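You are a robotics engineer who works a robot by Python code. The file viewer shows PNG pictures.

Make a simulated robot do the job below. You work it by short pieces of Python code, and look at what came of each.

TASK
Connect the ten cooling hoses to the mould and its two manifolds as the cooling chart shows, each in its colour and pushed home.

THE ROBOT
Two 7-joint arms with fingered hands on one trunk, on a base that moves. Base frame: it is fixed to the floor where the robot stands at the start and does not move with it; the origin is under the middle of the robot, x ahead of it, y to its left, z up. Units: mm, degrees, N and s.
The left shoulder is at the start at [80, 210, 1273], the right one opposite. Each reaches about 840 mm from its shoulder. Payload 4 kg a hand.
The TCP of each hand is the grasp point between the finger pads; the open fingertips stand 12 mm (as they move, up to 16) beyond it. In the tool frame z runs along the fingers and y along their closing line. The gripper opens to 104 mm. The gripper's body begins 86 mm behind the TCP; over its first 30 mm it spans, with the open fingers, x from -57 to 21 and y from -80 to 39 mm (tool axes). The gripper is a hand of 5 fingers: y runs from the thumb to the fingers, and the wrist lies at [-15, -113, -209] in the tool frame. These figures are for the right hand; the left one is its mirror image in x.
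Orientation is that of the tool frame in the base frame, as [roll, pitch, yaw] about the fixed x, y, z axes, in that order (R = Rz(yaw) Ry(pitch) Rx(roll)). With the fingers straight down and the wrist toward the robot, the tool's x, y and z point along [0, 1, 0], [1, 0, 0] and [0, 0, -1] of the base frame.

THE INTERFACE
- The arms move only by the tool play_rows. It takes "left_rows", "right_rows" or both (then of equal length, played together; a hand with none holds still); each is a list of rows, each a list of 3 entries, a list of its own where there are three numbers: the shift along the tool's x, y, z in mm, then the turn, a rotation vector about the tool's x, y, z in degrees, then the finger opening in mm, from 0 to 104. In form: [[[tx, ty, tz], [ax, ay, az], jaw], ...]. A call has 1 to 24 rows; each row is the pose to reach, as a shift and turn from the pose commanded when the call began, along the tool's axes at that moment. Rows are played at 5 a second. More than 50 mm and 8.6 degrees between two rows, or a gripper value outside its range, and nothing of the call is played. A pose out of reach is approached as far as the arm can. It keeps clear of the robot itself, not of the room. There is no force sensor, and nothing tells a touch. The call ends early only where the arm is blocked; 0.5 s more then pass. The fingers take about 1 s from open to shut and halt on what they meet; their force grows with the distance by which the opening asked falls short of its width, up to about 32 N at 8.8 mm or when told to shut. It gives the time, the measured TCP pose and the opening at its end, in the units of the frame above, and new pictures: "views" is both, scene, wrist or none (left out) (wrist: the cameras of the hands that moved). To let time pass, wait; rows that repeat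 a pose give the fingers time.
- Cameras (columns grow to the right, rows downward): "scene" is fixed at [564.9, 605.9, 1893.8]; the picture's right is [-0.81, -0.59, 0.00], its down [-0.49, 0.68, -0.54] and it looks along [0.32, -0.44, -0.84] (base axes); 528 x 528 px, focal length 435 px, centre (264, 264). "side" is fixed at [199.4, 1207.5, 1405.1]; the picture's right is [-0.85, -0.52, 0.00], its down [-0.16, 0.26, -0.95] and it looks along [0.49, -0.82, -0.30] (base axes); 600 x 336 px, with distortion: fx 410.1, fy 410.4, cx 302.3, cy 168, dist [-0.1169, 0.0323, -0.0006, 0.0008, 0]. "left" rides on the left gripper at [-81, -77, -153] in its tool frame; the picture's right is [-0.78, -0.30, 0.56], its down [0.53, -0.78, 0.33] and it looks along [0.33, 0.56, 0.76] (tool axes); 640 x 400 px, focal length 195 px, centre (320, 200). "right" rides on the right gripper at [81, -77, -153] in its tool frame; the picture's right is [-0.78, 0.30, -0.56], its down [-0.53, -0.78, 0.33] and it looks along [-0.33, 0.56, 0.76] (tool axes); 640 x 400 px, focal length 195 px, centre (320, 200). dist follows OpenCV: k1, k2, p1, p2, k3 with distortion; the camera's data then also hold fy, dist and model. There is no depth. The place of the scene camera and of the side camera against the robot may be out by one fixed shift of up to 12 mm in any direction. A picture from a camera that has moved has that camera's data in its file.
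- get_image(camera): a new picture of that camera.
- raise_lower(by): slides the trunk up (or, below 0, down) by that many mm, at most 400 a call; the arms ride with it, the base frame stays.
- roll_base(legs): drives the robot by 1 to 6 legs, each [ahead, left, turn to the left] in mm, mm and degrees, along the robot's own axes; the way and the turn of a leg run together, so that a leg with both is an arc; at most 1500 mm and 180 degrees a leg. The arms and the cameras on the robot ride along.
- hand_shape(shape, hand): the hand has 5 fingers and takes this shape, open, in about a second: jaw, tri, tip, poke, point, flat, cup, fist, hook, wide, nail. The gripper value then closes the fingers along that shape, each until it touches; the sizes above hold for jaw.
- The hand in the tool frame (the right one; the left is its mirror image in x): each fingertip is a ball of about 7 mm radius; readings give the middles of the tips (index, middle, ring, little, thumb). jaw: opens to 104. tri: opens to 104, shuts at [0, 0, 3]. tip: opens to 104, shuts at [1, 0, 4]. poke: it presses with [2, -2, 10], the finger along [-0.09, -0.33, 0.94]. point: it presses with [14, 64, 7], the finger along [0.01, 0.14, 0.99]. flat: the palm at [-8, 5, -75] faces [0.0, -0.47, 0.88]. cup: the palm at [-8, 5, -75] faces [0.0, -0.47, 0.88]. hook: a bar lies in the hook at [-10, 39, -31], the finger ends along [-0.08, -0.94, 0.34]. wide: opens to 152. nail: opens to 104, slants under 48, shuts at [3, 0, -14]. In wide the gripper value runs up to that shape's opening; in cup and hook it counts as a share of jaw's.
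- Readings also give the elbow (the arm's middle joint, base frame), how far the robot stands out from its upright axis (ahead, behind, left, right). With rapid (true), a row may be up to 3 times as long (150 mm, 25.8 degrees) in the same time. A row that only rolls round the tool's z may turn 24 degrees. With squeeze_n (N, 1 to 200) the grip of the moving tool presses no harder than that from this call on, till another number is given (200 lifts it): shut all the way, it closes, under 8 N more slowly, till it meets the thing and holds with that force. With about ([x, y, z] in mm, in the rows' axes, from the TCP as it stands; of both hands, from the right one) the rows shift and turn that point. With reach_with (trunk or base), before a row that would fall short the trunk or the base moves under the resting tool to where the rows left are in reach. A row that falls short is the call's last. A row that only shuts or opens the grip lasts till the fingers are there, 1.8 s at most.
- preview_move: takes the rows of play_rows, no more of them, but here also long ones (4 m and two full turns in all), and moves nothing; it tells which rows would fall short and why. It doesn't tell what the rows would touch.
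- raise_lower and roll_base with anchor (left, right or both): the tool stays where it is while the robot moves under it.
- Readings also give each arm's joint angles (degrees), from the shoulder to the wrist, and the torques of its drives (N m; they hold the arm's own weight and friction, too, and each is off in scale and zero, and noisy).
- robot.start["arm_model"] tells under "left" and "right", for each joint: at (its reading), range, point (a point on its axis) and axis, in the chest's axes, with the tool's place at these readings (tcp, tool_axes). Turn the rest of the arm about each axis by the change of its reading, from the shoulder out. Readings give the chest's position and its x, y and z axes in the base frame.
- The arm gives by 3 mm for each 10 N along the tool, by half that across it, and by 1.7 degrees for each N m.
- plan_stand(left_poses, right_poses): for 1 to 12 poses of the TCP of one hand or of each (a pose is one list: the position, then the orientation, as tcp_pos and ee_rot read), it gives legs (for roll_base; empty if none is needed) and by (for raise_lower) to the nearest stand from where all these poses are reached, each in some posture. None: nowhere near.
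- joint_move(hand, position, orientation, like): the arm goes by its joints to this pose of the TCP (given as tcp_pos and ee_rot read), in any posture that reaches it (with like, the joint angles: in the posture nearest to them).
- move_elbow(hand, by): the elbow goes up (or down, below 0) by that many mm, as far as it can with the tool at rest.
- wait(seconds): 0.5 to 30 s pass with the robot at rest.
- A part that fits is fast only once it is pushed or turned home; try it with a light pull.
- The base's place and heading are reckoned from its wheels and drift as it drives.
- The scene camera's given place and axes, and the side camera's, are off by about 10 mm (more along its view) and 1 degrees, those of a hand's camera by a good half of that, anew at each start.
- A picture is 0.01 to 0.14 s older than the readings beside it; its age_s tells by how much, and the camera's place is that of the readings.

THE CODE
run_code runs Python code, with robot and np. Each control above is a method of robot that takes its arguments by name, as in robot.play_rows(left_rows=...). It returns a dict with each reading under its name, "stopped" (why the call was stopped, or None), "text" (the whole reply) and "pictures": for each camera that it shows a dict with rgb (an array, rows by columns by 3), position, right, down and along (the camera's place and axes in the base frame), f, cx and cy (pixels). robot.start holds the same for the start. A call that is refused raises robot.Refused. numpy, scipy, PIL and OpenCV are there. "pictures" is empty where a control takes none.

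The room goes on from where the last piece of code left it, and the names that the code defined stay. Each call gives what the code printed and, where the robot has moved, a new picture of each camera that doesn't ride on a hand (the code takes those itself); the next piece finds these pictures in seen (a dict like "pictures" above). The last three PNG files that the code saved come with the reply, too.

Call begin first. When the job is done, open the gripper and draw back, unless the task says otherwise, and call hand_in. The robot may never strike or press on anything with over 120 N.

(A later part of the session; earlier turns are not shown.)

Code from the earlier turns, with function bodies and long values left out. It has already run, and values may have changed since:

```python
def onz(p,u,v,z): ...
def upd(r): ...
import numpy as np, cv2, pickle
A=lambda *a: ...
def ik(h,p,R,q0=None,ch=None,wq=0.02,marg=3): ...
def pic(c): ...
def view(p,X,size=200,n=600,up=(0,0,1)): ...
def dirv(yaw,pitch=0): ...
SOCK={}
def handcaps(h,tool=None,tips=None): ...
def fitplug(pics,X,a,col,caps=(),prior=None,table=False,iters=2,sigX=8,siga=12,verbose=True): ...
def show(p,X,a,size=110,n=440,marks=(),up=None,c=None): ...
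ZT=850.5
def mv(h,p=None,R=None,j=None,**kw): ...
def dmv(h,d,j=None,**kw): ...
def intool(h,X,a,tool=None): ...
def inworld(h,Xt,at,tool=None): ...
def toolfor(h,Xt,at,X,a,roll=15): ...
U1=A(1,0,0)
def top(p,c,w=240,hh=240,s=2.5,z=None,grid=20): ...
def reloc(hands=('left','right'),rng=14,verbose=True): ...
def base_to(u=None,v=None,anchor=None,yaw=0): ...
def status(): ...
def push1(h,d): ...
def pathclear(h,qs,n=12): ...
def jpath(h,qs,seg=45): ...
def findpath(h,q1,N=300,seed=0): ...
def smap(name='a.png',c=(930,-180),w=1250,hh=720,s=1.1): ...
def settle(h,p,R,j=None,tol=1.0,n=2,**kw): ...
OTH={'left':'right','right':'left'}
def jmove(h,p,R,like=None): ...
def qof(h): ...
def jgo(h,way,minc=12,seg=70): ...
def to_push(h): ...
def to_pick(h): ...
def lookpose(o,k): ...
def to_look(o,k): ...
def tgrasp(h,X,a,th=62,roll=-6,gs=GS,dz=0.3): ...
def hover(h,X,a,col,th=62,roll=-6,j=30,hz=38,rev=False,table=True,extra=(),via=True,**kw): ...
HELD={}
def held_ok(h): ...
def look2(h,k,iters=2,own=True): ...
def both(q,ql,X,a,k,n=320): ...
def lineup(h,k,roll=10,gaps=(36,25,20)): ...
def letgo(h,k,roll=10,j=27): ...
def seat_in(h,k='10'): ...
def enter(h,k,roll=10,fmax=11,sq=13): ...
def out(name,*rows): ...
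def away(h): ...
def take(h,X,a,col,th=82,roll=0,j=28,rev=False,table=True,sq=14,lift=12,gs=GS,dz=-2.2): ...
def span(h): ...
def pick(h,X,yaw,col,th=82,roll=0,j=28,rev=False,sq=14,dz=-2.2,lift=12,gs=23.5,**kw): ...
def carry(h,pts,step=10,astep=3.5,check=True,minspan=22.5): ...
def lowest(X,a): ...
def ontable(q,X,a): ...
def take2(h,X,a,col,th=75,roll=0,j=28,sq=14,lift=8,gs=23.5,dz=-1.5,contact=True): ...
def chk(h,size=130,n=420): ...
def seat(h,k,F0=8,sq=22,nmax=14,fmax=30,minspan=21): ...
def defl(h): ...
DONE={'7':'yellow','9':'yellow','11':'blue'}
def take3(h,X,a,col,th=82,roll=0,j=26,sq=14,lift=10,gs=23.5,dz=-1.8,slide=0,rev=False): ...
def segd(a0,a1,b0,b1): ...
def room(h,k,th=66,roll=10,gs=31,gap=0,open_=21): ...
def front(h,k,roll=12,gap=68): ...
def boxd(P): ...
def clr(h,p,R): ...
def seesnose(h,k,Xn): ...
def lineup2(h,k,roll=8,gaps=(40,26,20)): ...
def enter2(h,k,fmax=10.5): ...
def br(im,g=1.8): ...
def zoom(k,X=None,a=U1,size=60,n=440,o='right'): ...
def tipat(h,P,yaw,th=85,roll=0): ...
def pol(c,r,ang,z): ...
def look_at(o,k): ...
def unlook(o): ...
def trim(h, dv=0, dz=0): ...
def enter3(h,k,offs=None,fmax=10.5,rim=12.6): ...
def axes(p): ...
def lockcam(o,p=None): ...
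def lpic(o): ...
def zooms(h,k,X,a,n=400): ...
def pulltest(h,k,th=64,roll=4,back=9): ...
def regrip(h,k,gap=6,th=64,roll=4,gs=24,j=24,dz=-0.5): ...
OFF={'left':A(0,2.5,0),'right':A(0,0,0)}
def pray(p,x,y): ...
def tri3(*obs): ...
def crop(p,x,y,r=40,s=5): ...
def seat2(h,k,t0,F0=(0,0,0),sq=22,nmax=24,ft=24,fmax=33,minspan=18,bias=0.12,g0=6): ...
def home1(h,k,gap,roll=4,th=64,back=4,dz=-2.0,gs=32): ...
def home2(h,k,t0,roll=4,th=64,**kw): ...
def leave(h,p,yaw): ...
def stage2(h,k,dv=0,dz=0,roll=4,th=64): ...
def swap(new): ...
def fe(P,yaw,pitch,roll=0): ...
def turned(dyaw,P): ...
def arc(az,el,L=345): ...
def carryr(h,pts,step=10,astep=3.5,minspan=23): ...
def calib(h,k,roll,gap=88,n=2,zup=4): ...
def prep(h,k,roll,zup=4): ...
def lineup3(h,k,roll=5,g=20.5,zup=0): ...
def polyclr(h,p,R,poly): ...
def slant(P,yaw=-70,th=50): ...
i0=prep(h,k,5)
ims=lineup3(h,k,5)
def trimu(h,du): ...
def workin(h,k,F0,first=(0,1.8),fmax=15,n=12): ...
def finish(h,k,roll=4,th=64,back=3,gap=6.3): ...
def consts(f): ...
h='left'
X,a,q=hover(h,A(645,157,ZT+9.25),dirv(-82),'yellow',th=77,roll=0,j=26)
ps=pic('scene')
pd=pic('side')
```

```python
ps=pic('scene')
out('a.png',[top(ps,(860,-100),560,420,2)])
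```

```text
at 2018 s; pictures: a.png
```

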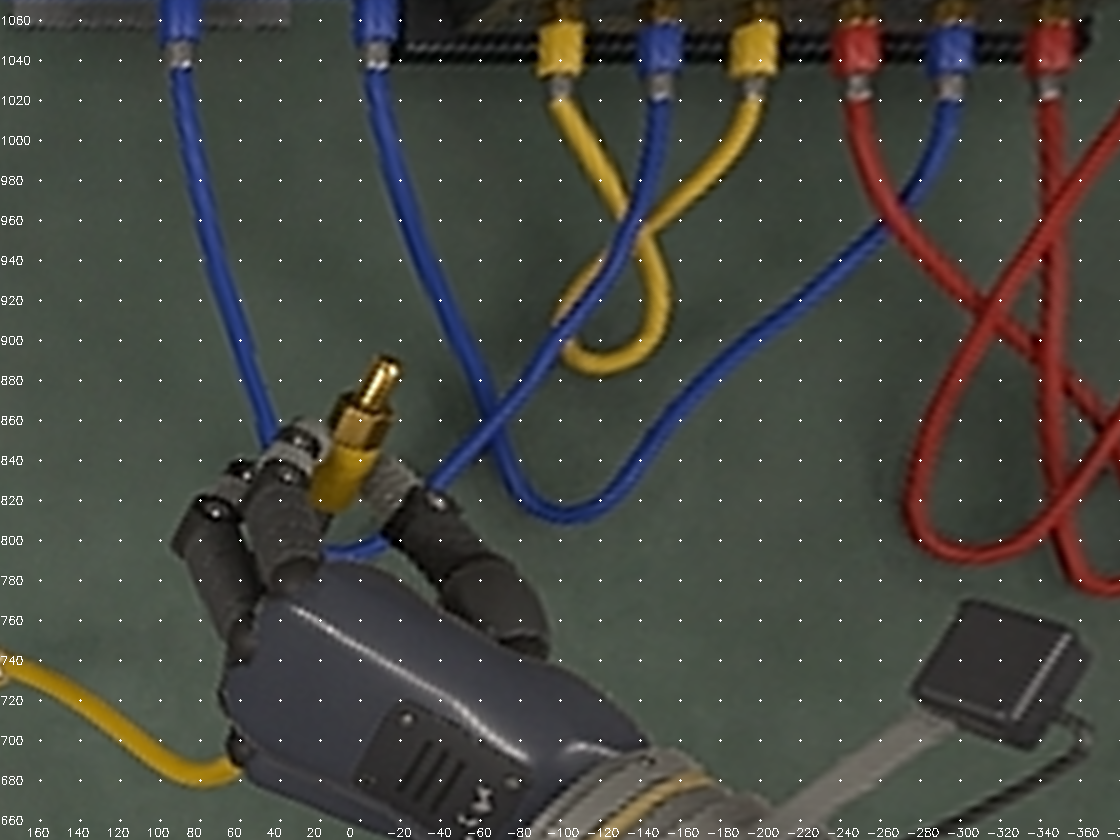

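```python
pd=pic('side')
print(tri3((ps,292,421),(pd,326,240)))
print(tri3((ps,325,378),(pd,346,165)))
print(inworld(h,*HELD[h][:2]) if isinstance(HELD,dict) else HELD)
out('a.png',[crop(ps,305,395,50,5),crop(pd,330,190,60,4)])
```

```text
(array([713.2, 199.5, 919.1]), [4.1, 4.1])
(array([ 674.4,  153.4, 1107.5]), [1.9, 1.9])
(array([ 799.2,  169.2, 1259.7]), array([ 0.9, -0.1,  0.5]))
at 2023 s; pictures: a.png
```

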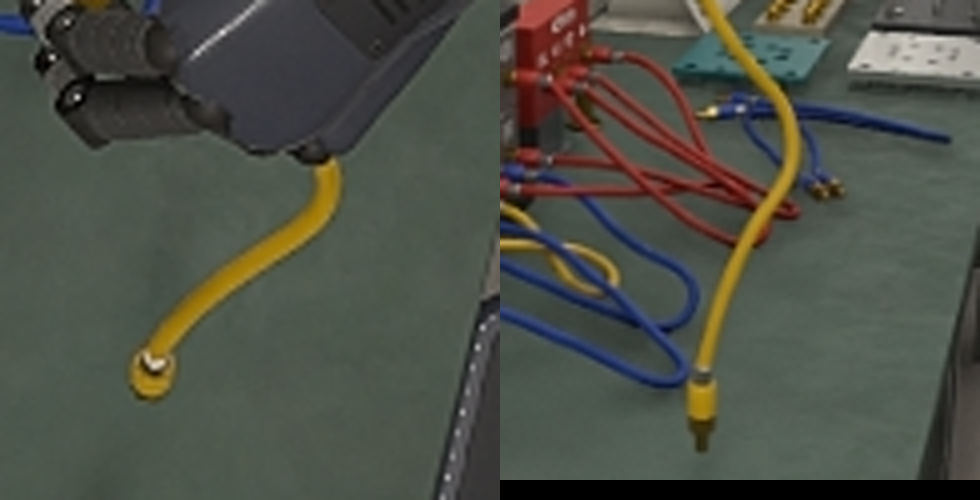

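```python
carry(h,[(A(800,150,1290),dirv(-10,30),0)],minspan=23.5,step=14,astep=4)
base_to(330,-239)
reloc((h,))
Xn,an=inworld(h,*HELD[h][:2]); print(Xn)
carry(h,[(A(827,-150,1280),dirv(-10,30),0)],minspan=23.5,step=10,astep=4)
robot.wait(seconds=1.5)
carry(h,[(A(827,-150,1222),dirv(-10,30),0),(A(845,-185,1180),dirv(-5,26),0),(A(875,-215,1120),dirv(0,18),0),(A(915,-215,1050),dirv(0,8),0)],minspan=23.5,step=10,astep=4)
status()
ps=pic('scene'); pd=pic('side')
out('a.png',[top(ps,(820,-160),400,340,2),crop(pd,320,190,60,5)])
```

```text
spans [27.0] at [ 776.7  153.7 1280.3] q [ -59.   56.   28.  118.  -78. -101.   63.]
base [ 327.9 -243.7    0.4] None
reloc [6] [2.58, -0.24, -0.12]
reloc [6] [0.02, -0.62, -0.03]
[ 823.6  -98.6 1289.5]
   spans [27.0] at [ 804.1 -143.7 1272.8] q [ -67.   55.   29.  112.  -83. -100.   73.]
   spans [27.0, 27.0, 27.0, 27.0] at [ 890.8 -212.3 1051. ] q [-57.  54.  40.  61. -75. -98. 108.]
right [ 561.7 -754.1 1388.8] q [ 72.  -5.   3. 121.  -9.  40.  34.] elbow [ 400.6 -410.8 1035.9]
left [ 890.8 -212.3 1051. ] q [-57.  54.  40.  61. -75. -98. 108.] elbow [ 528.  -233.7 1147.6]
at 2046 s; pictures: scene, side, a.png
```

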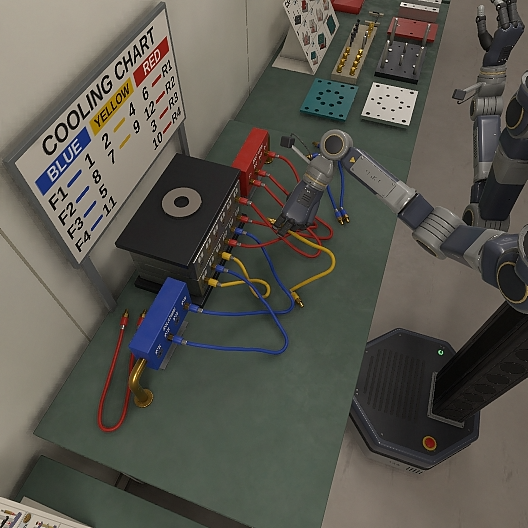

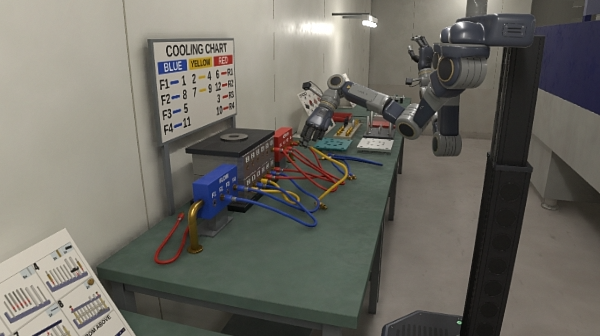

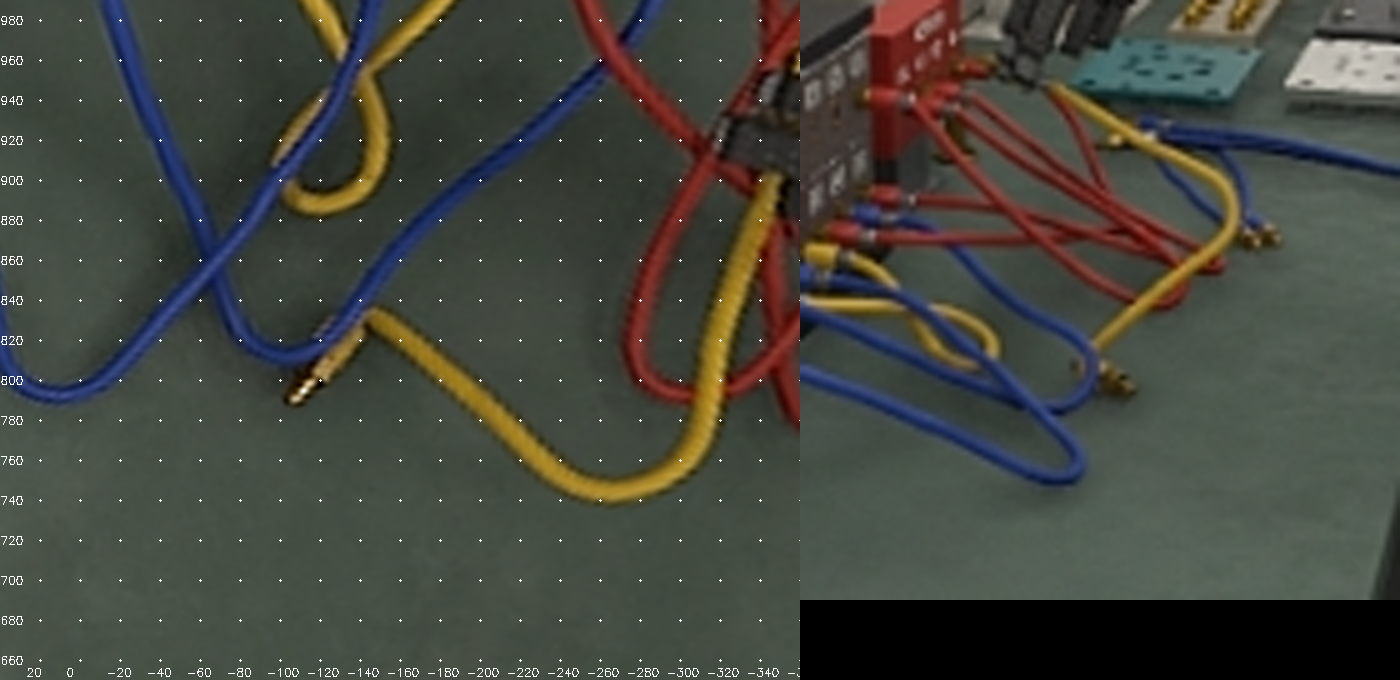

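```python
carry(h,[(A(860,-240,1110),dirv(0,16),0),(A(820,-240,1200),dirv(-5,26),0),(A(810,-220,1290),dirv(-10,30),0),(A(830,-170,1350),dirv(-10,32),0)],minspan=23.5,step=10,astep=4)
robot.wait(seconds=1.5)
status()
ps=pic('scene'); pd=pic('side')
out('a.png',[top(ps,(860,-120),400,340,2),crop(pd,320,160,70,4)])
```

```text
spans [27.0, 27.0, 27.0, 27.0] at [ 807.6 -165.  1341.3] q [-71.  70.  31. 103. -94. -96.  71.]
right [ 561.3 -754.  1389. ] q [ 71.  -5.   3. 121.  -9.  40.  33.] elbow [ 398.9 -408.3 1034.7]
left [ 807.6 -165.  1341.3] q [-71.  70.  31. 103. -94. -96.  71.] elbow [ 491.6 -297.8 1216.1]
at 2059 s; pictures: scene, side, a.png
```

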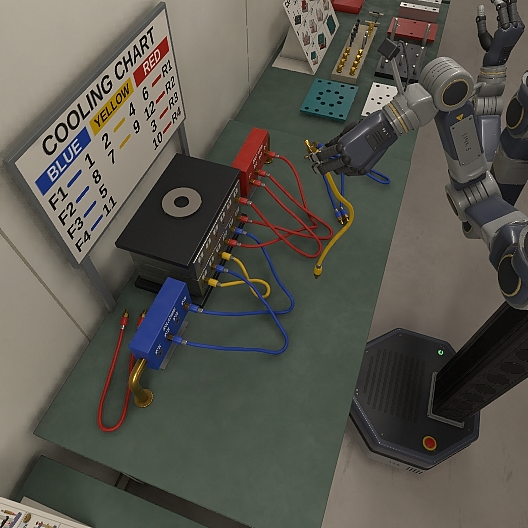

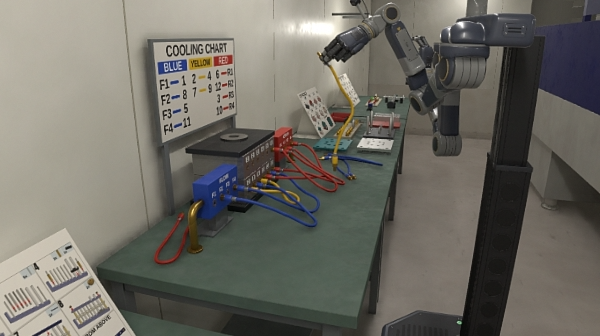

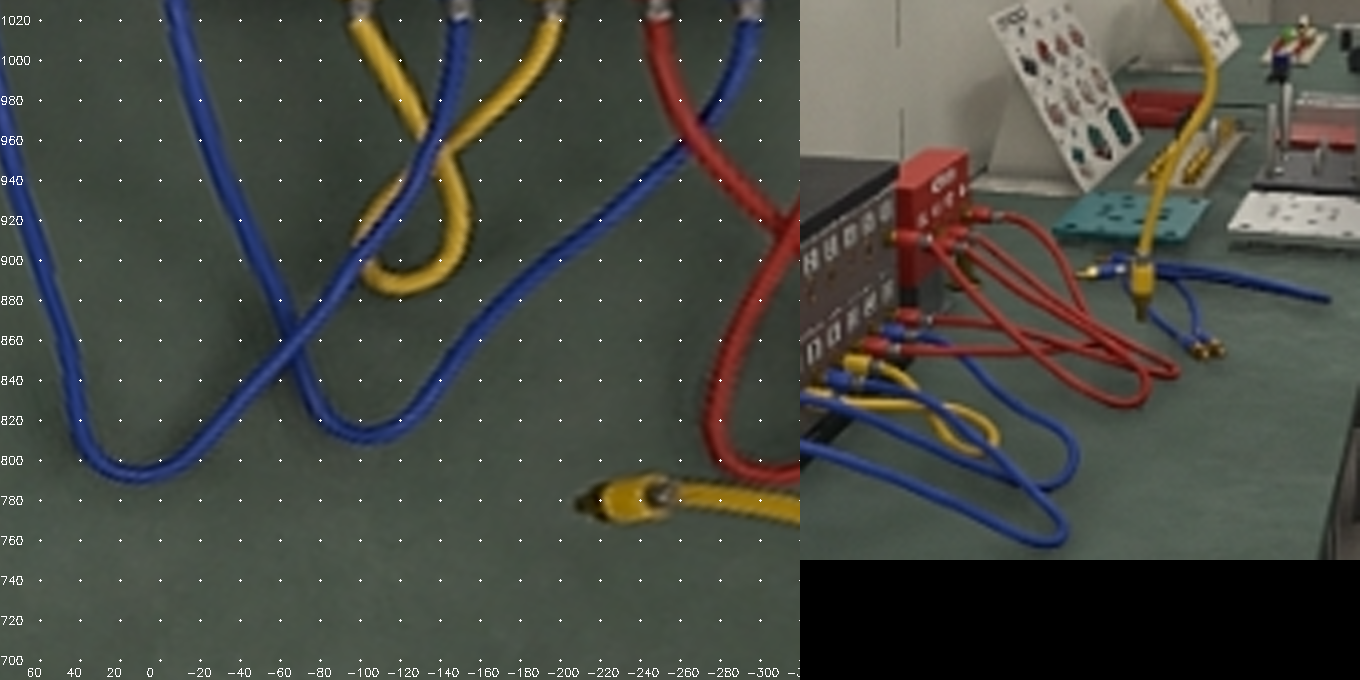

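```python
base_to(478,-147)
reloc((h,))
carry(h,[(A(1040,-50,1330),dirv(-10,32),0)],minspan=23.5,step=8,astep=4)
robot.wait(seconds=2.5)
status()
ps=pic('scene'); pd=pic('side')
out('a.png',[crop(ps,235,285,60,4),crop(pd,270,170,60,4)])
```

```text
base [ 476.1 -145.     0.4] None
reloc: too few labels 0
   spans [27.0] at [1017.   -46.7 1321.5] q [-63.  70.  36.  98. -86. -90.  73.]
right [ 705.7 -656.6 1388.7] q [ 71.  -5.   3. 121.  -9.  40.  34.] elbow [ 542.1 -309.7 1035.4]
left [1017.   -46.7 1321.5] q [-63.  70.  36.  98. -86. -90.  73.] elbow [ 668.1 -185.5 1213.6]
at 2071 s; pictures: scene, side, a.png
```

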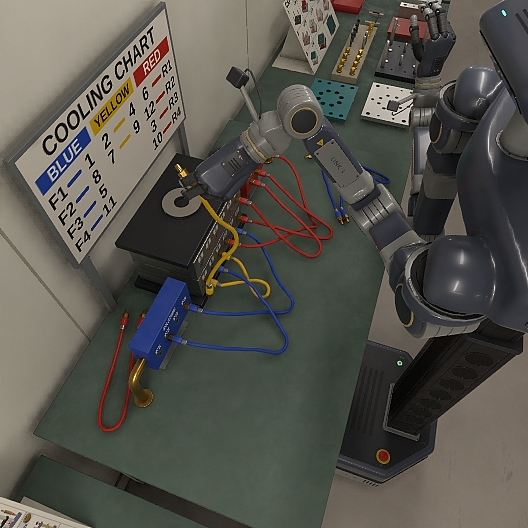

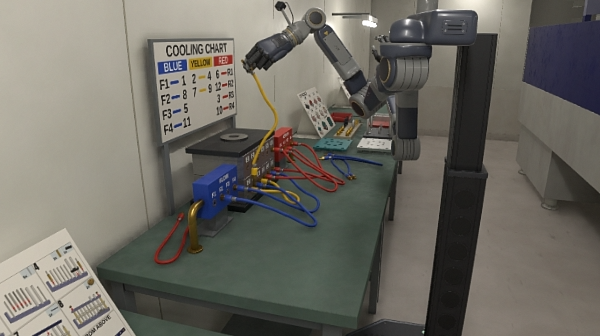

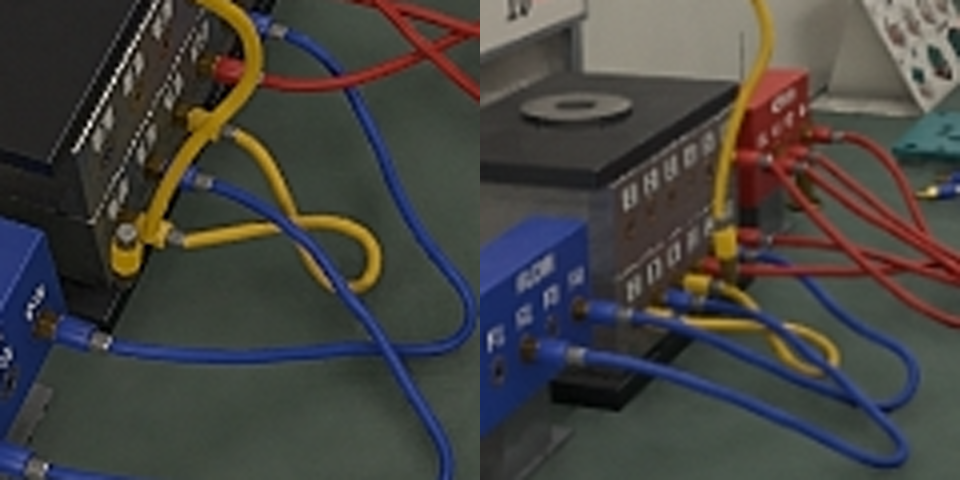

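```python
def cp(x,y,r,s,X,Y): return (x-r+X/s, y-r+Y/s)
b1=cp(235,285,60,4,127,258); b2=cp(270,170,60,4,726-480,245)
print(tri3((ps,*b1),(pd,*b2)))
# F4 hose sample points
for (x,y) in [(110,345),(200,355),(300,355),(390,347)]:
    c=cp(235,285,60,4,x,y)
    print([np.round(onz(ps,c[0],c[1],z),0) for z in (880,920,950)])
```

```text
(array([ 958.4,    4.8, 1025.8]), [32.9, 32.9])
Traceback (most recent call last):
  File "code242", line 7, in <module>
    print([np.round(onz(ps,c[0],c[1],z),0) for z in (880,920,950)])
                    ~~~^^^^^^^^^^^^^^^^
  File "code2", line 28, in onz
    o,d=ray(p,u,v); return o+d*(z-o[2])/d[2]
        ~~~^^^^^^^
TypeError: 'numpy.ndarray' object is not callable
at 2071 s; pictures: none, as the robot has not moved
```

```python
upd(robot.wait(seconds=6))
ps=pic('scene'); pd=pic('side'); pl=pic('left')
out('a.png',[crop(ps,235,285,60,4),crop(pd,270,170,60,4)],[pl['rgb']])
print(pray(ps,200,290))
```

```text
(array([ 681.7,  451.1, 1899.3]), array([ 0.3, -0.4, -0.9]))
at 2083 s; pictures: scene, side, a.png
```

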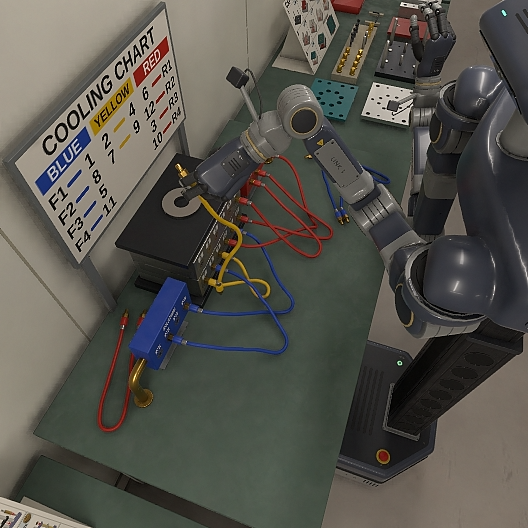

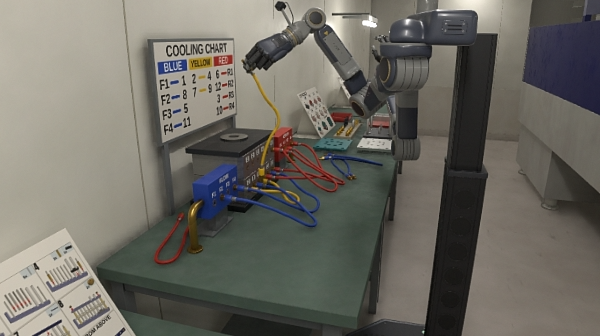

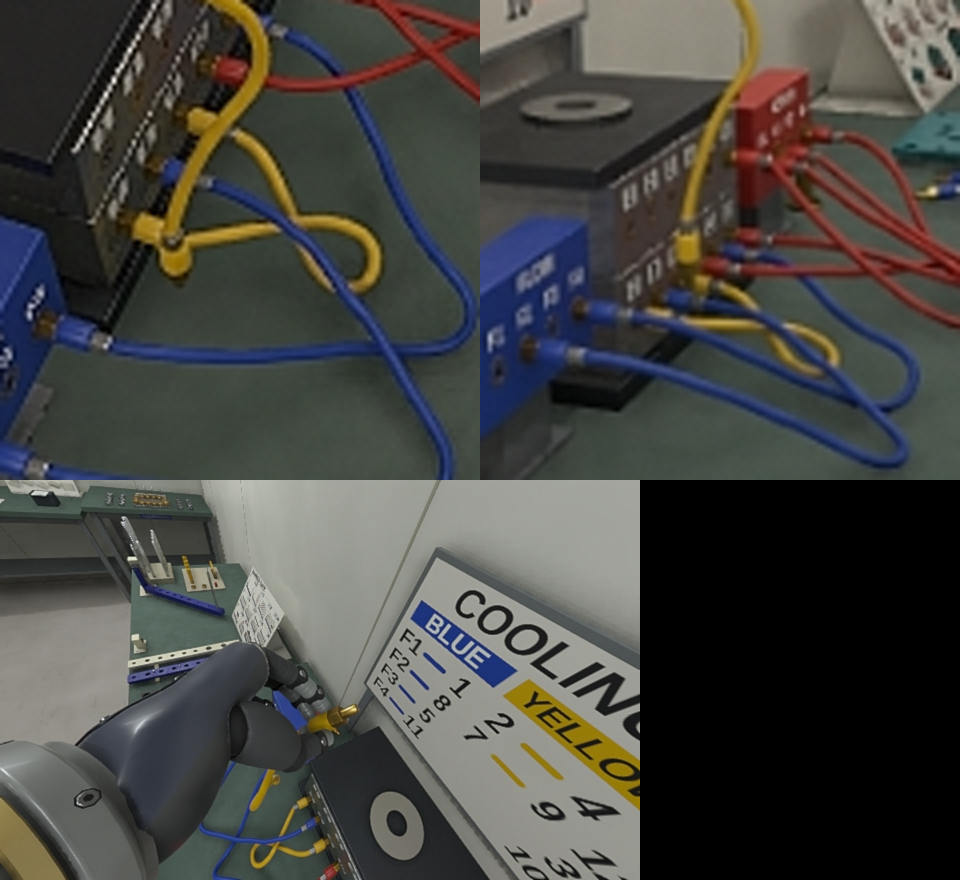

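```python
def onz(p,x,y,z):
    o,d=pray(p,x,y); return o+d*(z-o[2])/d[2]
for xy in [(127,258),(175,262)]:
    print(onz(ps,*cp(235,285,60,4,*xy),995).round(0))
for (x,y),z in zip([(110,345),(200,355),(300,355),(390,347)],[958,935,900,870]):
    print(onz(ps,*cp(235,285,60,4,x,y),z).round(0))
print(tri3((ps,*cp(235,285,60,4,100,341)),(pd,*cp(270,170,60,4,623-480,313))))
print(tri3((ps,*cp(235,285,60,4,390,347)),(pd,*cp(270,170,60,4,830-480,392))))
```

```text
[1002.   -4.  995.]
[974. -12. 995.]
[1000.   37.  958.]
[952.  14. 935.]
[901. -23. 900.]
[854. -63. 870.]
(array([998. ,  42.5, 974.3]), [3.5, 3.5])
(array([855.2, -53.5, 886.7]), [4.5, 4.5])
at 2083 s; pictures: none, as the robot has not moved
```

```python
carry(h,[(A(1027,-74,1320),dirv(-10,32),0),(A(1027,-74,1220),dirv(-10,32),0)],minspan=23.5,step=8,astep=4)
ps=pic('scene'); i1=crop(ps,235,285,60,4)
carry(h,[(A(990,-95,1180),dirv(-6,26),0),(A(965,-110,1120),dirv(0,18),0),(A(955,-117,1050),dirv(0,8),0)],minspan=23.5,step=8,astep=4)
ps=pic('scene'); pd=pic('side')
out('a.png',[i1,crop(ps,235,285,60,4),crop(pd,270,190,60,4)])
status()
```

```text
spans [27.0, 26.4] at [1005.3  -70.4 1213.7] q [-71.  51.  42. 101. -80. -86.  88.]
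   spans [26.0, 26.0, 26.0] at [ 932.5 -116.  1051.4] q [ -79.   46.   52.   84.  -81. -103.  105.]
right [ 705.6 -656.6 1388.6] q [ 71.  -5.   3. 121.  -9.  41.  33.] elbow [ 544.7 -312.1 1036.5]
left [ 932.5 -116.  1051.4] q [ -79.   46.   52.   84.  -81. -103.  105.] elbow [ 579.6 -137.3 1115.3]
at 2100 s; pictures: scene, side, a.png
```

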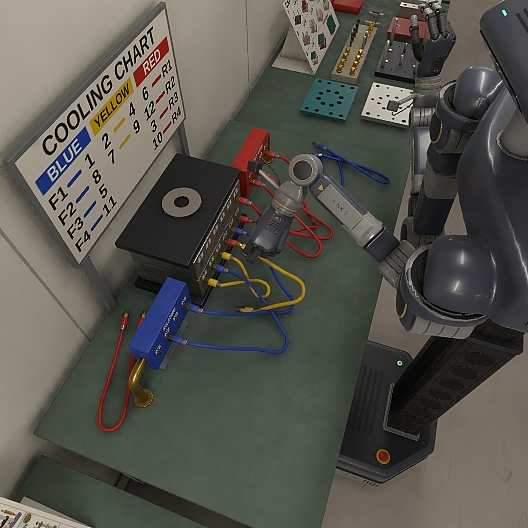

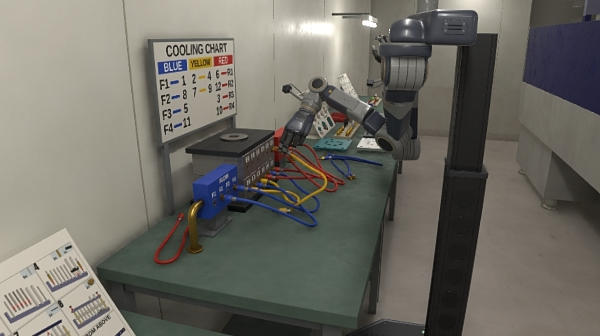

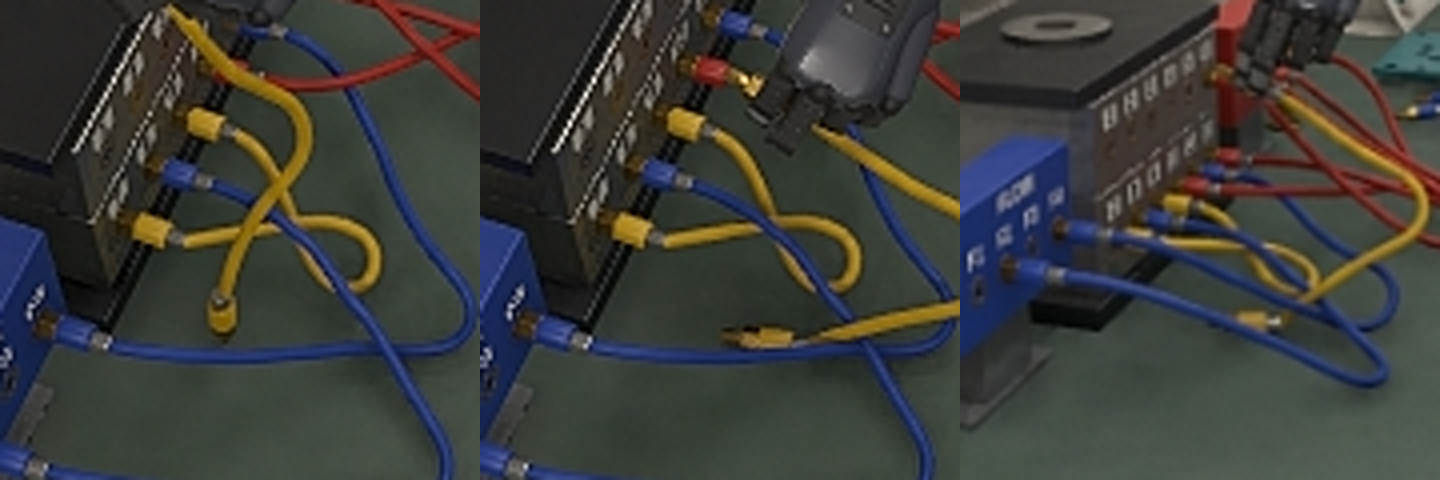

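```python
k='2'
i0=prep(h,k,5,zup=10)
ims=lineup3(h,k,5)
out('a.png',[i0,np.vstack(ims[:2]),ims[2]])
```

```text
spans [26.0] at [ 933.2 -116.9 1015.7] q [ -75.   47.   56.   80.  -74. -102.  102.]
   spans [26.5] at [ 937.9 -116.5 1011.6] q [ -75.   47.   56.   80.  -74. -102.  102.]
   2 gap 87.0 tip dv -2.9 dz 17.7 yaw -11.9 pitch 13.2 | th 89 side -12 w 10.2 lab 8/6
odd fit 4.1938367445503655 17.686837922012888
Traceback (most recent call last):
  File "code246", line 2, in <module>
    i0=prep(h,k,5,zup=10)
  File "code220", line 12, in prep
    look_at(o,k); i0=calib(h,k,roll,zup=zup); lockcam(o); OFF[h]=np.zeros(3)
                     ~~~~~^^^^^^^^^^^^^^^^^^
  File "code220", line 6, in calib
    if dX>12 or da>15: print('odd fit',dX,da); out('a.png',both(q,ql,X,a,k)); raise RuntimeError('odd fit')
                                                                              ^^^^^^^^^^^^^^^^^^^^^^^^^^^^^
RuntimeError: odd fit
at 2104 s; pictures: scene, side, a.png
```

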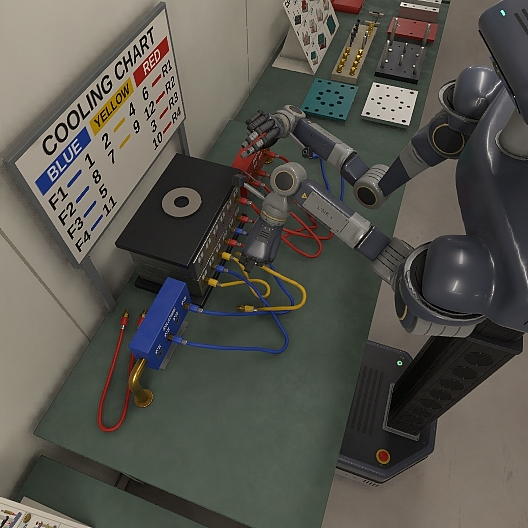

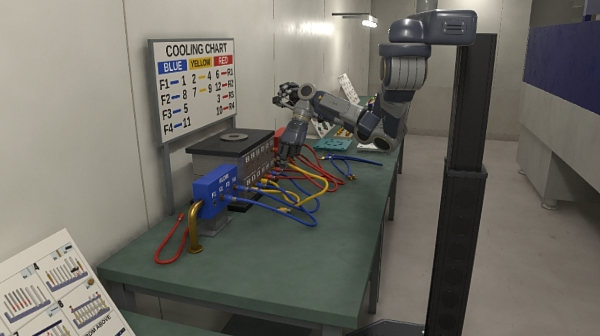

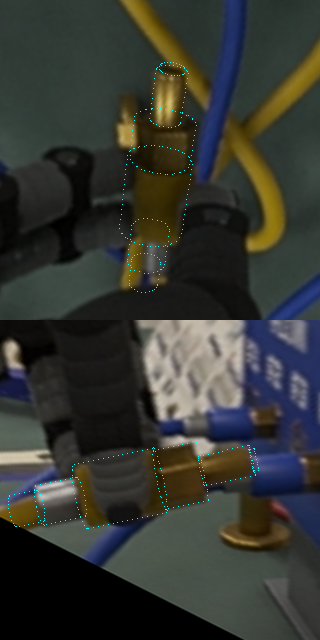

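```python
print(HELD[h])
r=look2(h,k)
print(len(r),[type(x) for x in r])
print(HELD[h])
```

```text
(array([-21.9,  -0.3,   9.5]), array([-1. ,  0. ,  0.2]), 'yellow')
   2 gap 87.4 tip dv -3.0 dz 17.7 yaw -12.8 pitch 13.3 | th 89 side -13 w 10.2 lab 8/6
6 [<class 'numpy.ndarray'>, <class 'numpy.ndarray'>, <class 'numpy.ndarray'>, <class 'numpy.ndarray'>, <class 'dict'>, <class 'dict'>]
(array([-21.9,  -0.3,   9.5]), array([-1. ,  0. ,  0.2]), 'yellow')
at 2104 s; pictures: none, as the robot has not moved
```

```python
for x in r[:4]: print(np.round(x,3))
Xt,at=[x for x in r[:4] if 1<np.linalg.norm(x)<100][0], None
print(intool(h,r[0],r[1]) if np.linalg.norm(r[0])>500 else intool(h,r[2],r[3]))
```

```text
[ 960.4 -117.1 1010.5]
[ 0.9 -0.2  0.2]
[-23.2  -0.3   5.6]
[-1.  -0.2  0. ]
(array([-21.6,  -0.2,   6.2]), array([-1. , -0.2,  0. ]))
at 2104 s; pictures: none, as the robot has not moved
```

```python
HELD[h]=(r[2],r[3],'yellow')
for roll in [0,5,10]:
    for gap in [20,6]:
        p,R=toolfor(h,r[2],r[3],SOCK[k]-gap*U1,U1,roll)
        print(roll,gap,clr(h,p,R),ik(h,p,R)[1].round(2),ik(h,p,R)[0].round(0))
```

```text
0 20 [29.0, 44.0, 27.0, 22.0, 14.0, 19.0, 28.0, 46.0, 49.0, 82.0, 68.0, 32.0, 39.0, 59.0, 105.0, 64.0, 102.0] 0.02 [ -48.   67.   54.   34.  -80. -108.  119.]
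0 6 [15.0, 30.0, 13.0, 8.0, -0.0, 9.0, 14.0, 32.0, 35.0, 68.0, 54.0, 20.0, 31.0, 54.0, 102.0, 64.0, 98.0] 0.03 [ -44.   69.   53.   27.  -80. -107.  122.]
5 20 [29.0, 44.0, 27.0, 21.0, 14.0, 21.0, 28.0, 46.0, 49.0, 82.0, 68.0, 32.0, 42.0, 64.0, 114.0, 69.0, 109.0] 0.02 [ -49.   66.   55.   40.  -77. -107.  115.]
5 6 [15.0, 30.0, 13.0, 8.0, 0.0, 11.0, 15.0, 33.0, 35.0, 68.0, 54.0, 21.0, 34.0, 60.0, 112.0, 69.0, 105.0] 0.02 [ -46.   68.   55.   34.  -77. -106.  117.]
10 20 [29.0, 44.0, 27.0, 21.0, 14.0, 22.0, 29.0, 47.0, 49.0, 82.0, 68.0, 33.0, 44.0, 69.0, 122.0, 72.0, 114.0] 0.01 [ -50.   65.   57.   45.  -75. -105.  111.]
10 6 [15.0, 30.0, 13.0, 7.0, 0.0, 14.0, 16.0, 34.0, 35.0, 68.0, 54.0, 21.0, 37.0, 65.0, 120.0, 72.0, 111.0] 0.02 [ -47.   67.   57.   40.  -75. -104.  113.]
at 2104 s; pictures: none, as the robot has not moved
```

```python
i0=calib(h,k,5,zup=10); lockcam(OTH[h]); OFF[h]=np.zeros(3)
ims=lineup3(h,k,5)
out('a.png',[i0,np.vstack(ims[:2]),ims[2]])
status()
```

```text
spans [26.5] at [ 935.9 -120.6 1012.3] q [ -66.   62.   65.   63.  -84. -109.  107.]
   2 gap 88.4 tip dv 0.8 dz 8.7 yaw 7.8 pitch -2.1 | th 88 side -5 w 10.2 lab 2/6
   spans [26.4] at [ 941.  -117.7 1010.8] q [ -70.   61.   68.   68.  -87. -102.   99.]
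   2 gap 83.7 tip dv 3.4 dz 9.3 yaw 1.3 pitch -0.1 | th 88 side -4 w 9.9 lab 2/6
   lock right [-0.   0.9  2.5] [-0.1  0.   0.1]
   2 gap 47.3 tip dv -4.1 dz 1.0 yaw 0.9 pitch -0.4 | th 88 side -3 w 9.9 lab 0/6
   fit not used 4.6 1.0
   tip [-5.4 -0.7 -0.3] span 26.2
right [1003.9 -293.  1190. ] q [ 23.  31.  -1.  66. -62.  98.  72.] elbow [ 685.5 -406.2 1066.7]
left [1003.7 -120.6 1002.4] q [-57.  66.  66.  50. -88. -98. 104.] elbow [ 689.1 -167.9 1203.7]
at 2110 s; pictures: scene, side, a.png
```

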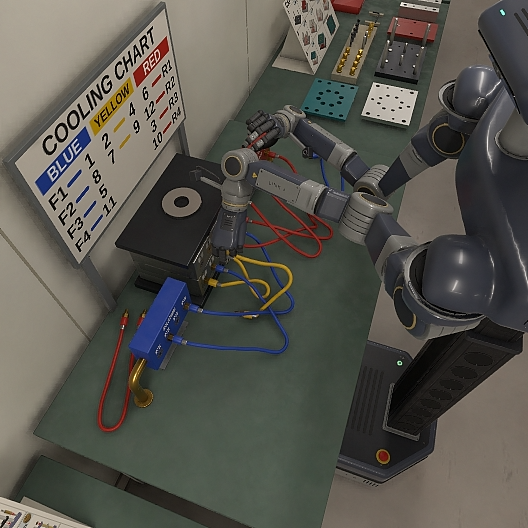

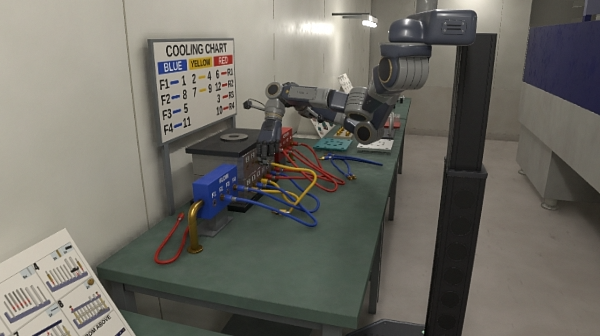

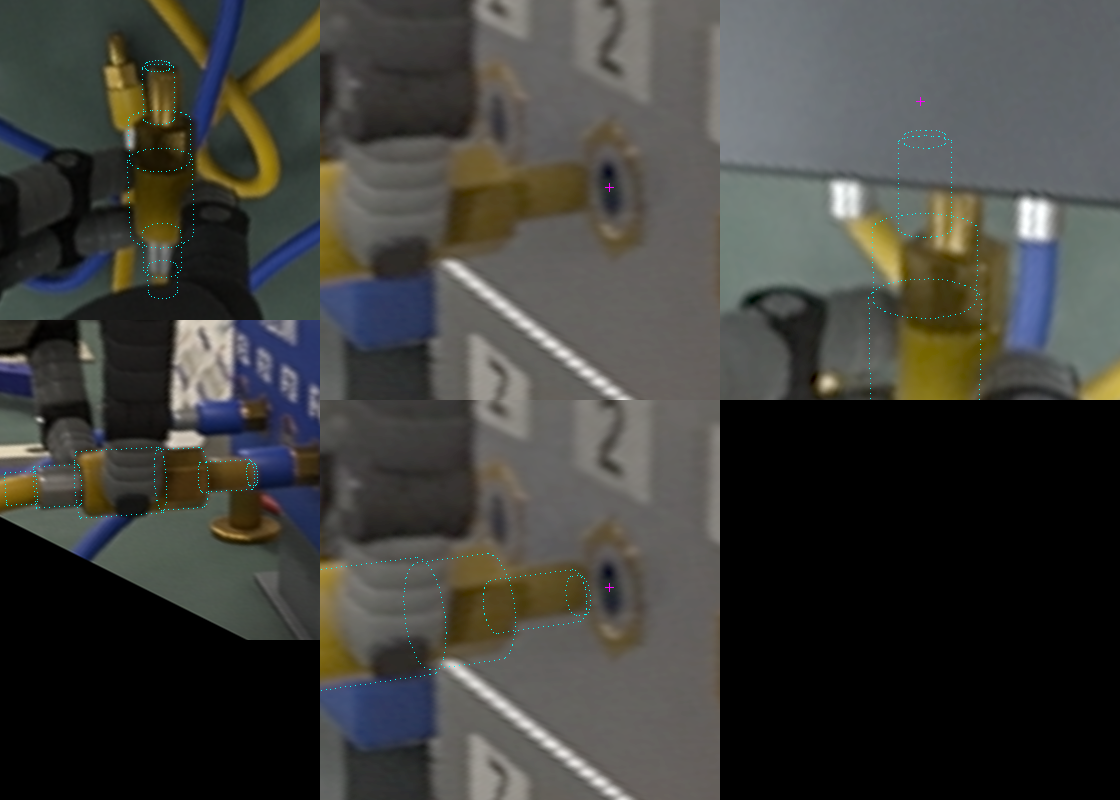

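```python
q=pic('left')
Xm,am=inworld(h,*HELD[h][:2]); print(Xm-SOCK[k],am)
ims=[show(q,Xm,am,size=70,n=420),show(q,SOCK['8']-0.5*U1,U1,size=90,n=420,c=SOCK['8']-40*U1),show(q,SOCK['7']-0.5*U1,U1,size=90,n=420,c=SOCK['7']-40*U1)]
out('a.png',ims,[q['rgb']])
```

```text
[-20.9  -0.7  -0.3] [ 1.  0. -0.]
at 2110 s; pictures: a.png
```

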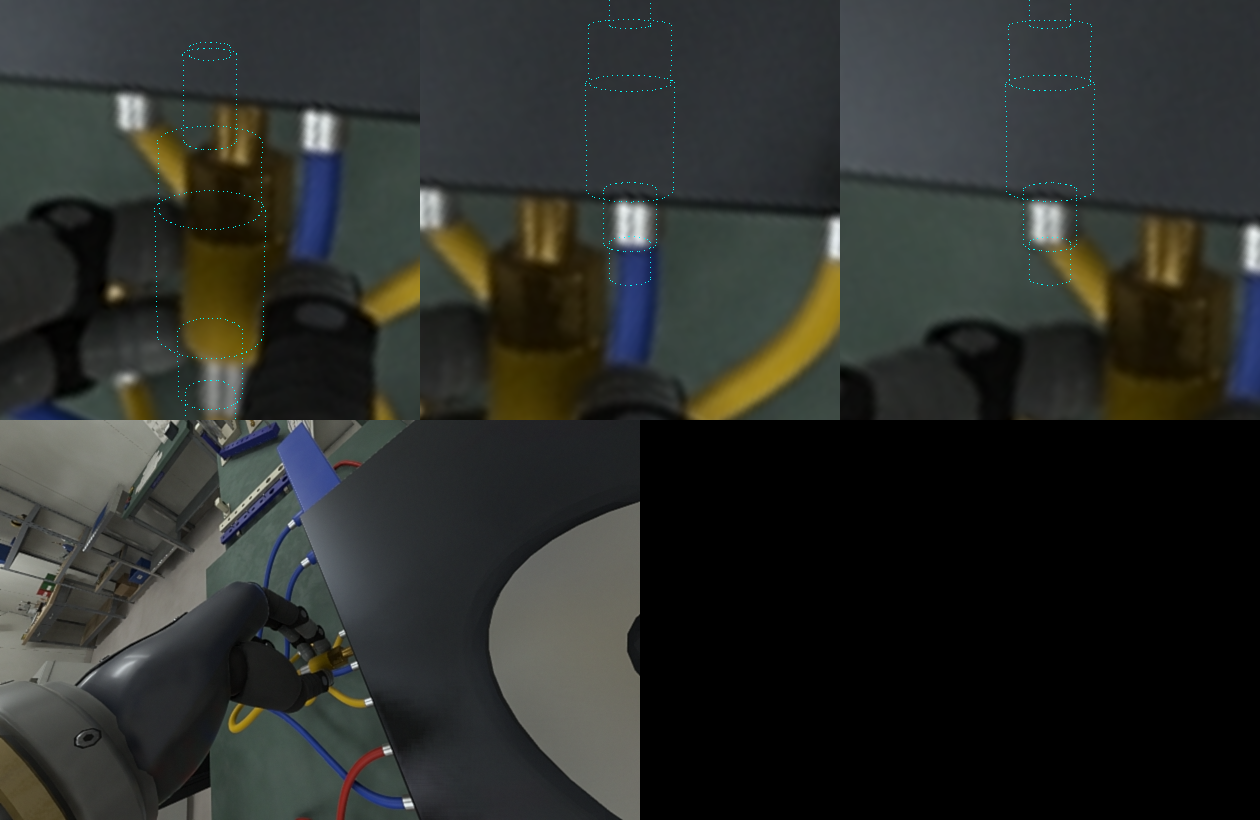

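```python
def refit(h,k,dX=(0,0,0),upd_=True):
    q=pic(h); ql=lpic(OTH[h])
    Xm,am=inworld(h,*HELD[h][:2])
    r=fitplug([q,ql],Xm+A(*dX),am,HELD[h][2],caps=handcaps(h))
    X,a=r[0],r[1]
    print('   real-model',(X-Xm).round(1),'tip',(X+15.5*a-SOCK[k]).round(1),a.round(3).tolist())
    return X,a,[show(q,X,a,size=70,n=400),br(show(ql,X,a,size=70,n=400,up=(0,0,1)),1.3)]
dmv(h,[-12,0,0],check=False)
X,a,ims=refit(h,k,(-2,-4,0))
out('a.png',ims)
```

```text
left at [ 989.  -119.5 1002.9] err [-1.1 -0.3 -0.3] 0.1 w 9.4 q [-60.  64.  66.  54. -87. -99. 102.]
plug [1012.1 -123.2  999.8] yaw -1.6 pitch 2.3 cost 1173.2
   real-model [-0.2 -6.2  3.1] tip [-20.2  -6.3   4. ] [0.999, -0.027, 0.041]
at 2111 s; pictures: scene, side, a.png
```

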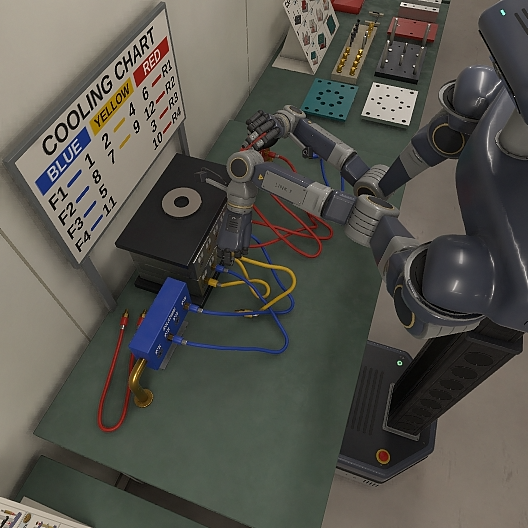

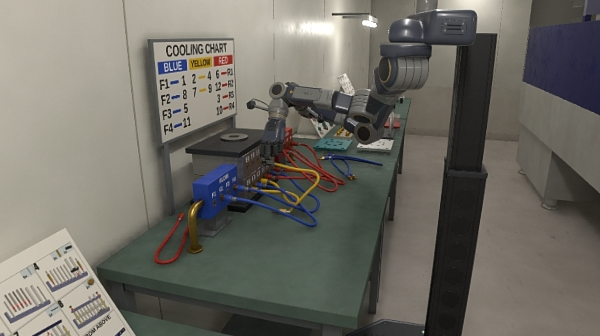

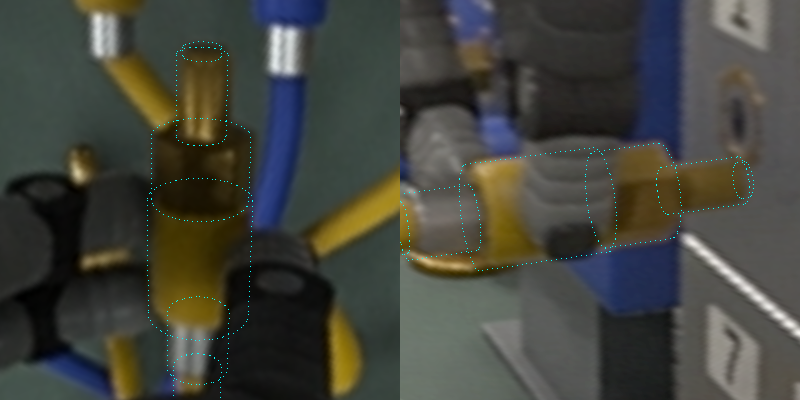

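```python
Xt,at=intool(h,X,a); HELD[h]=(Xt,at,'yellow')
p,R=toolfor(h,Xt,at,SOCK[k]-33*U1,U1,5); mv(h,p,R,quiet=True)
X,a,ims=refit(h,k)
Xt,at=intool(h,X,a); HELD[h]=(Xt,at,'yellow')
e=X+15.5*a-SOCK[k]
push1(h,A(-5-e[0],-e[1],-e[2]))
Xm,am=inworld(h,Xt,at); print(Xm+15.5*am-SOCK[k],span(h))
im2=zooms(h,k,Xm,am)
out('a.png',ims,list(im2))
```

```text
plug [1012.5 -116.2  995.1] yaw 1.0 pitch -0.6 cost 1233.9
   real-model [-3.3  1.3 -1.4] tip [-19.9   1.5  -1.5] [1.0, 0.017, -0.01]
[-7.  -1.4  2. ] 26.25
at 2112 s; pictures: scene, side, a.png
```

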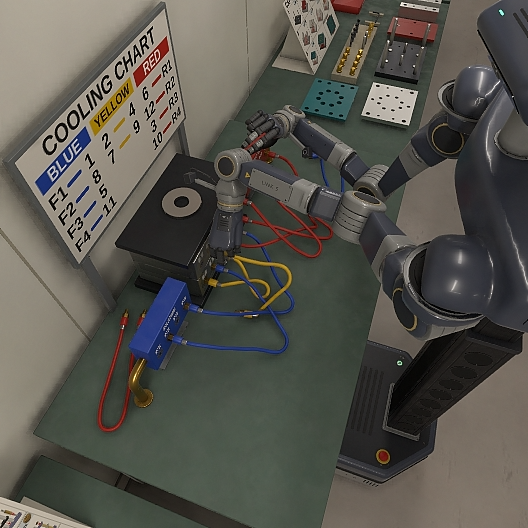

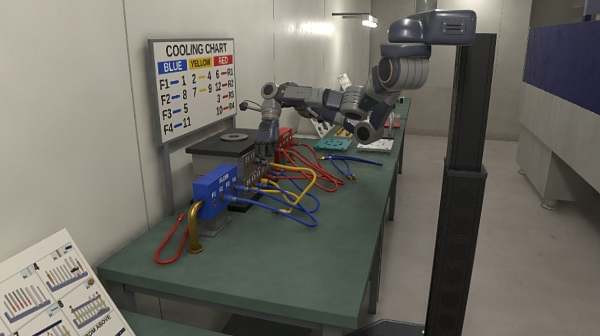

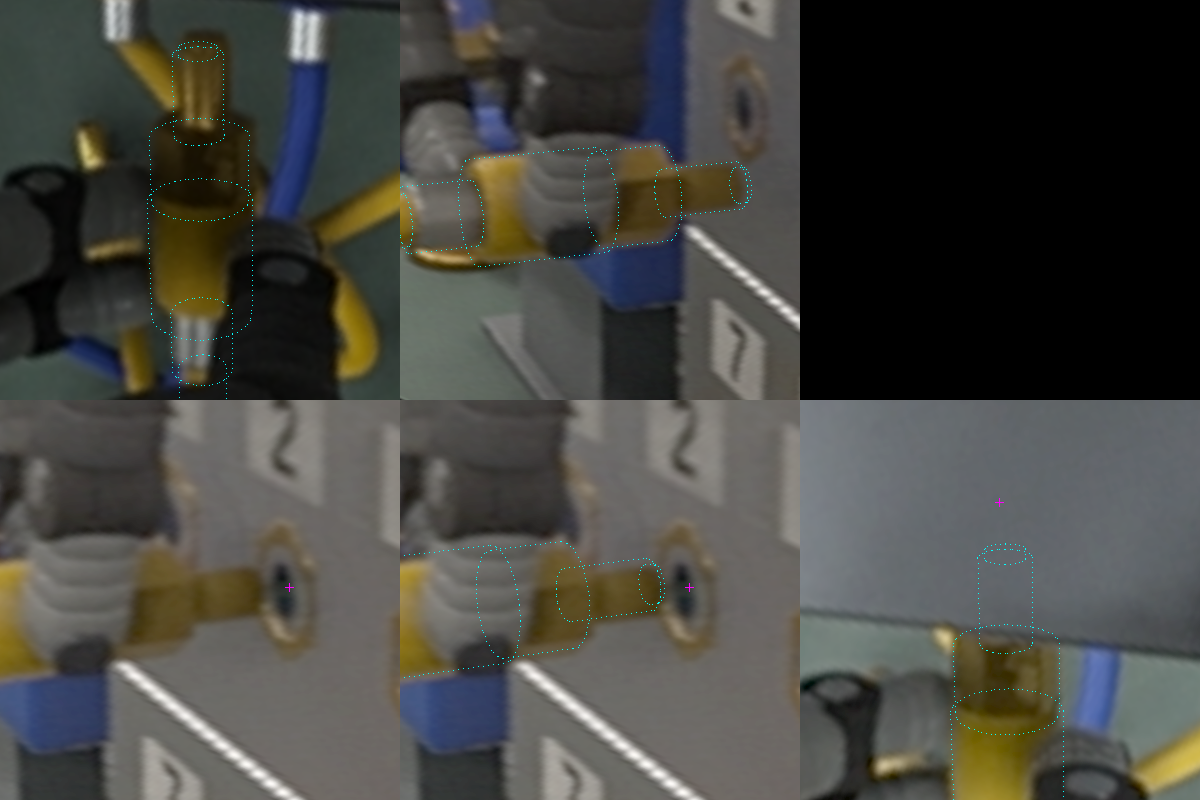

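```python
t0=stage2(h,k,0.3,-1.2)
print(DONE.get(k))
```

```text
try [0. 0.] 16.2(-0.7,-0.8)F0 16.1(-0.3,-0.6)F2 14.3(0.9,0.0)F1 12.7(1.6,-0.2)F4
   try [0.  1.7] 17.3(1.2,1.9)F3 17.0(1.1,1.8)F4 16.7(-0.9,2.0)F6
   try [-1.6  0.4] 15.2(-0.6,-0.6)F2 14.0(-1.3,-0.3)F1 14.9(-1.0,0.5)F4
   try [1.6 0.4] 16.2(1.0,0.2)F5
   try [ 0.  -1.6] 15.0(0.0,-2.1)F1 13.6(-1.4,-1.0)F1 14.4(-1.5,-0.5)F4 12.6(-0.8,-1.1)F5
   enter 11:F[7, -1, -1] s27 9:F[5, 0, 0] s27 8:F[9, 0, -1] s26 7:F[10, 0, -1] s26 6:F[12, -1, -3] s26
   regrip off [-0.3 -1.5  0. ] err [ 0.4 -0.1  0.4]
   span 26.35 [[-8.7, 13.0, 3.6], [8.5, 10.5, 2.7], [1.5, -14.6, 3.4]] [-0.2  0.9 -0.6] [[-0.8, 7.0], [4.0, 5.5]]
   seat 6.5:F[5, 1, -2] s22 t4 | 8.0:F[12, -2, -1] s22 t4 | 7.5:F[16, -3, -1] s22 t4 | 7.8:F[18, -4, -1] s22 t4 | 7.0:F[19, -4, -1] s21 t5 | 6.8:F[18, -3, -3] s21 t6 | 6.8:F[20, -4, -2] s21 t6 | 3.5:F[16, -3, -2] s21 t6 | 3.5:F[19, -3, -3] s21 t6 | 2.0:F[19, -3, -2] s21 t6 | 1.8:F[23, -3, -3] s20 t8 cum [-0.5  1.5]
   regrip off [-2.9 -1.3  0. ] err [-0.5  0.2  0.1]
   pull F[-5, 0, 1] F[-8, 0, 1] F[-10, 0, 1] F[-12, 1, 0] span 25.5
   gap [[0.5, 0.5], [-1.0, 0.2]] labels 6 2
{'7': 'yellow', '9': 'yellow', '11': 'blue', '10': 'red', 'R4': 'red', '12': 'red', 'R2': 'red', '6': 'red', 'R1': 'red', 'F4': 'blue', '8': 'blue', 'F2': 'blue', '2': 'yellow'}
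yellow
at 2160 s; pictures: scene, side, a.png
```

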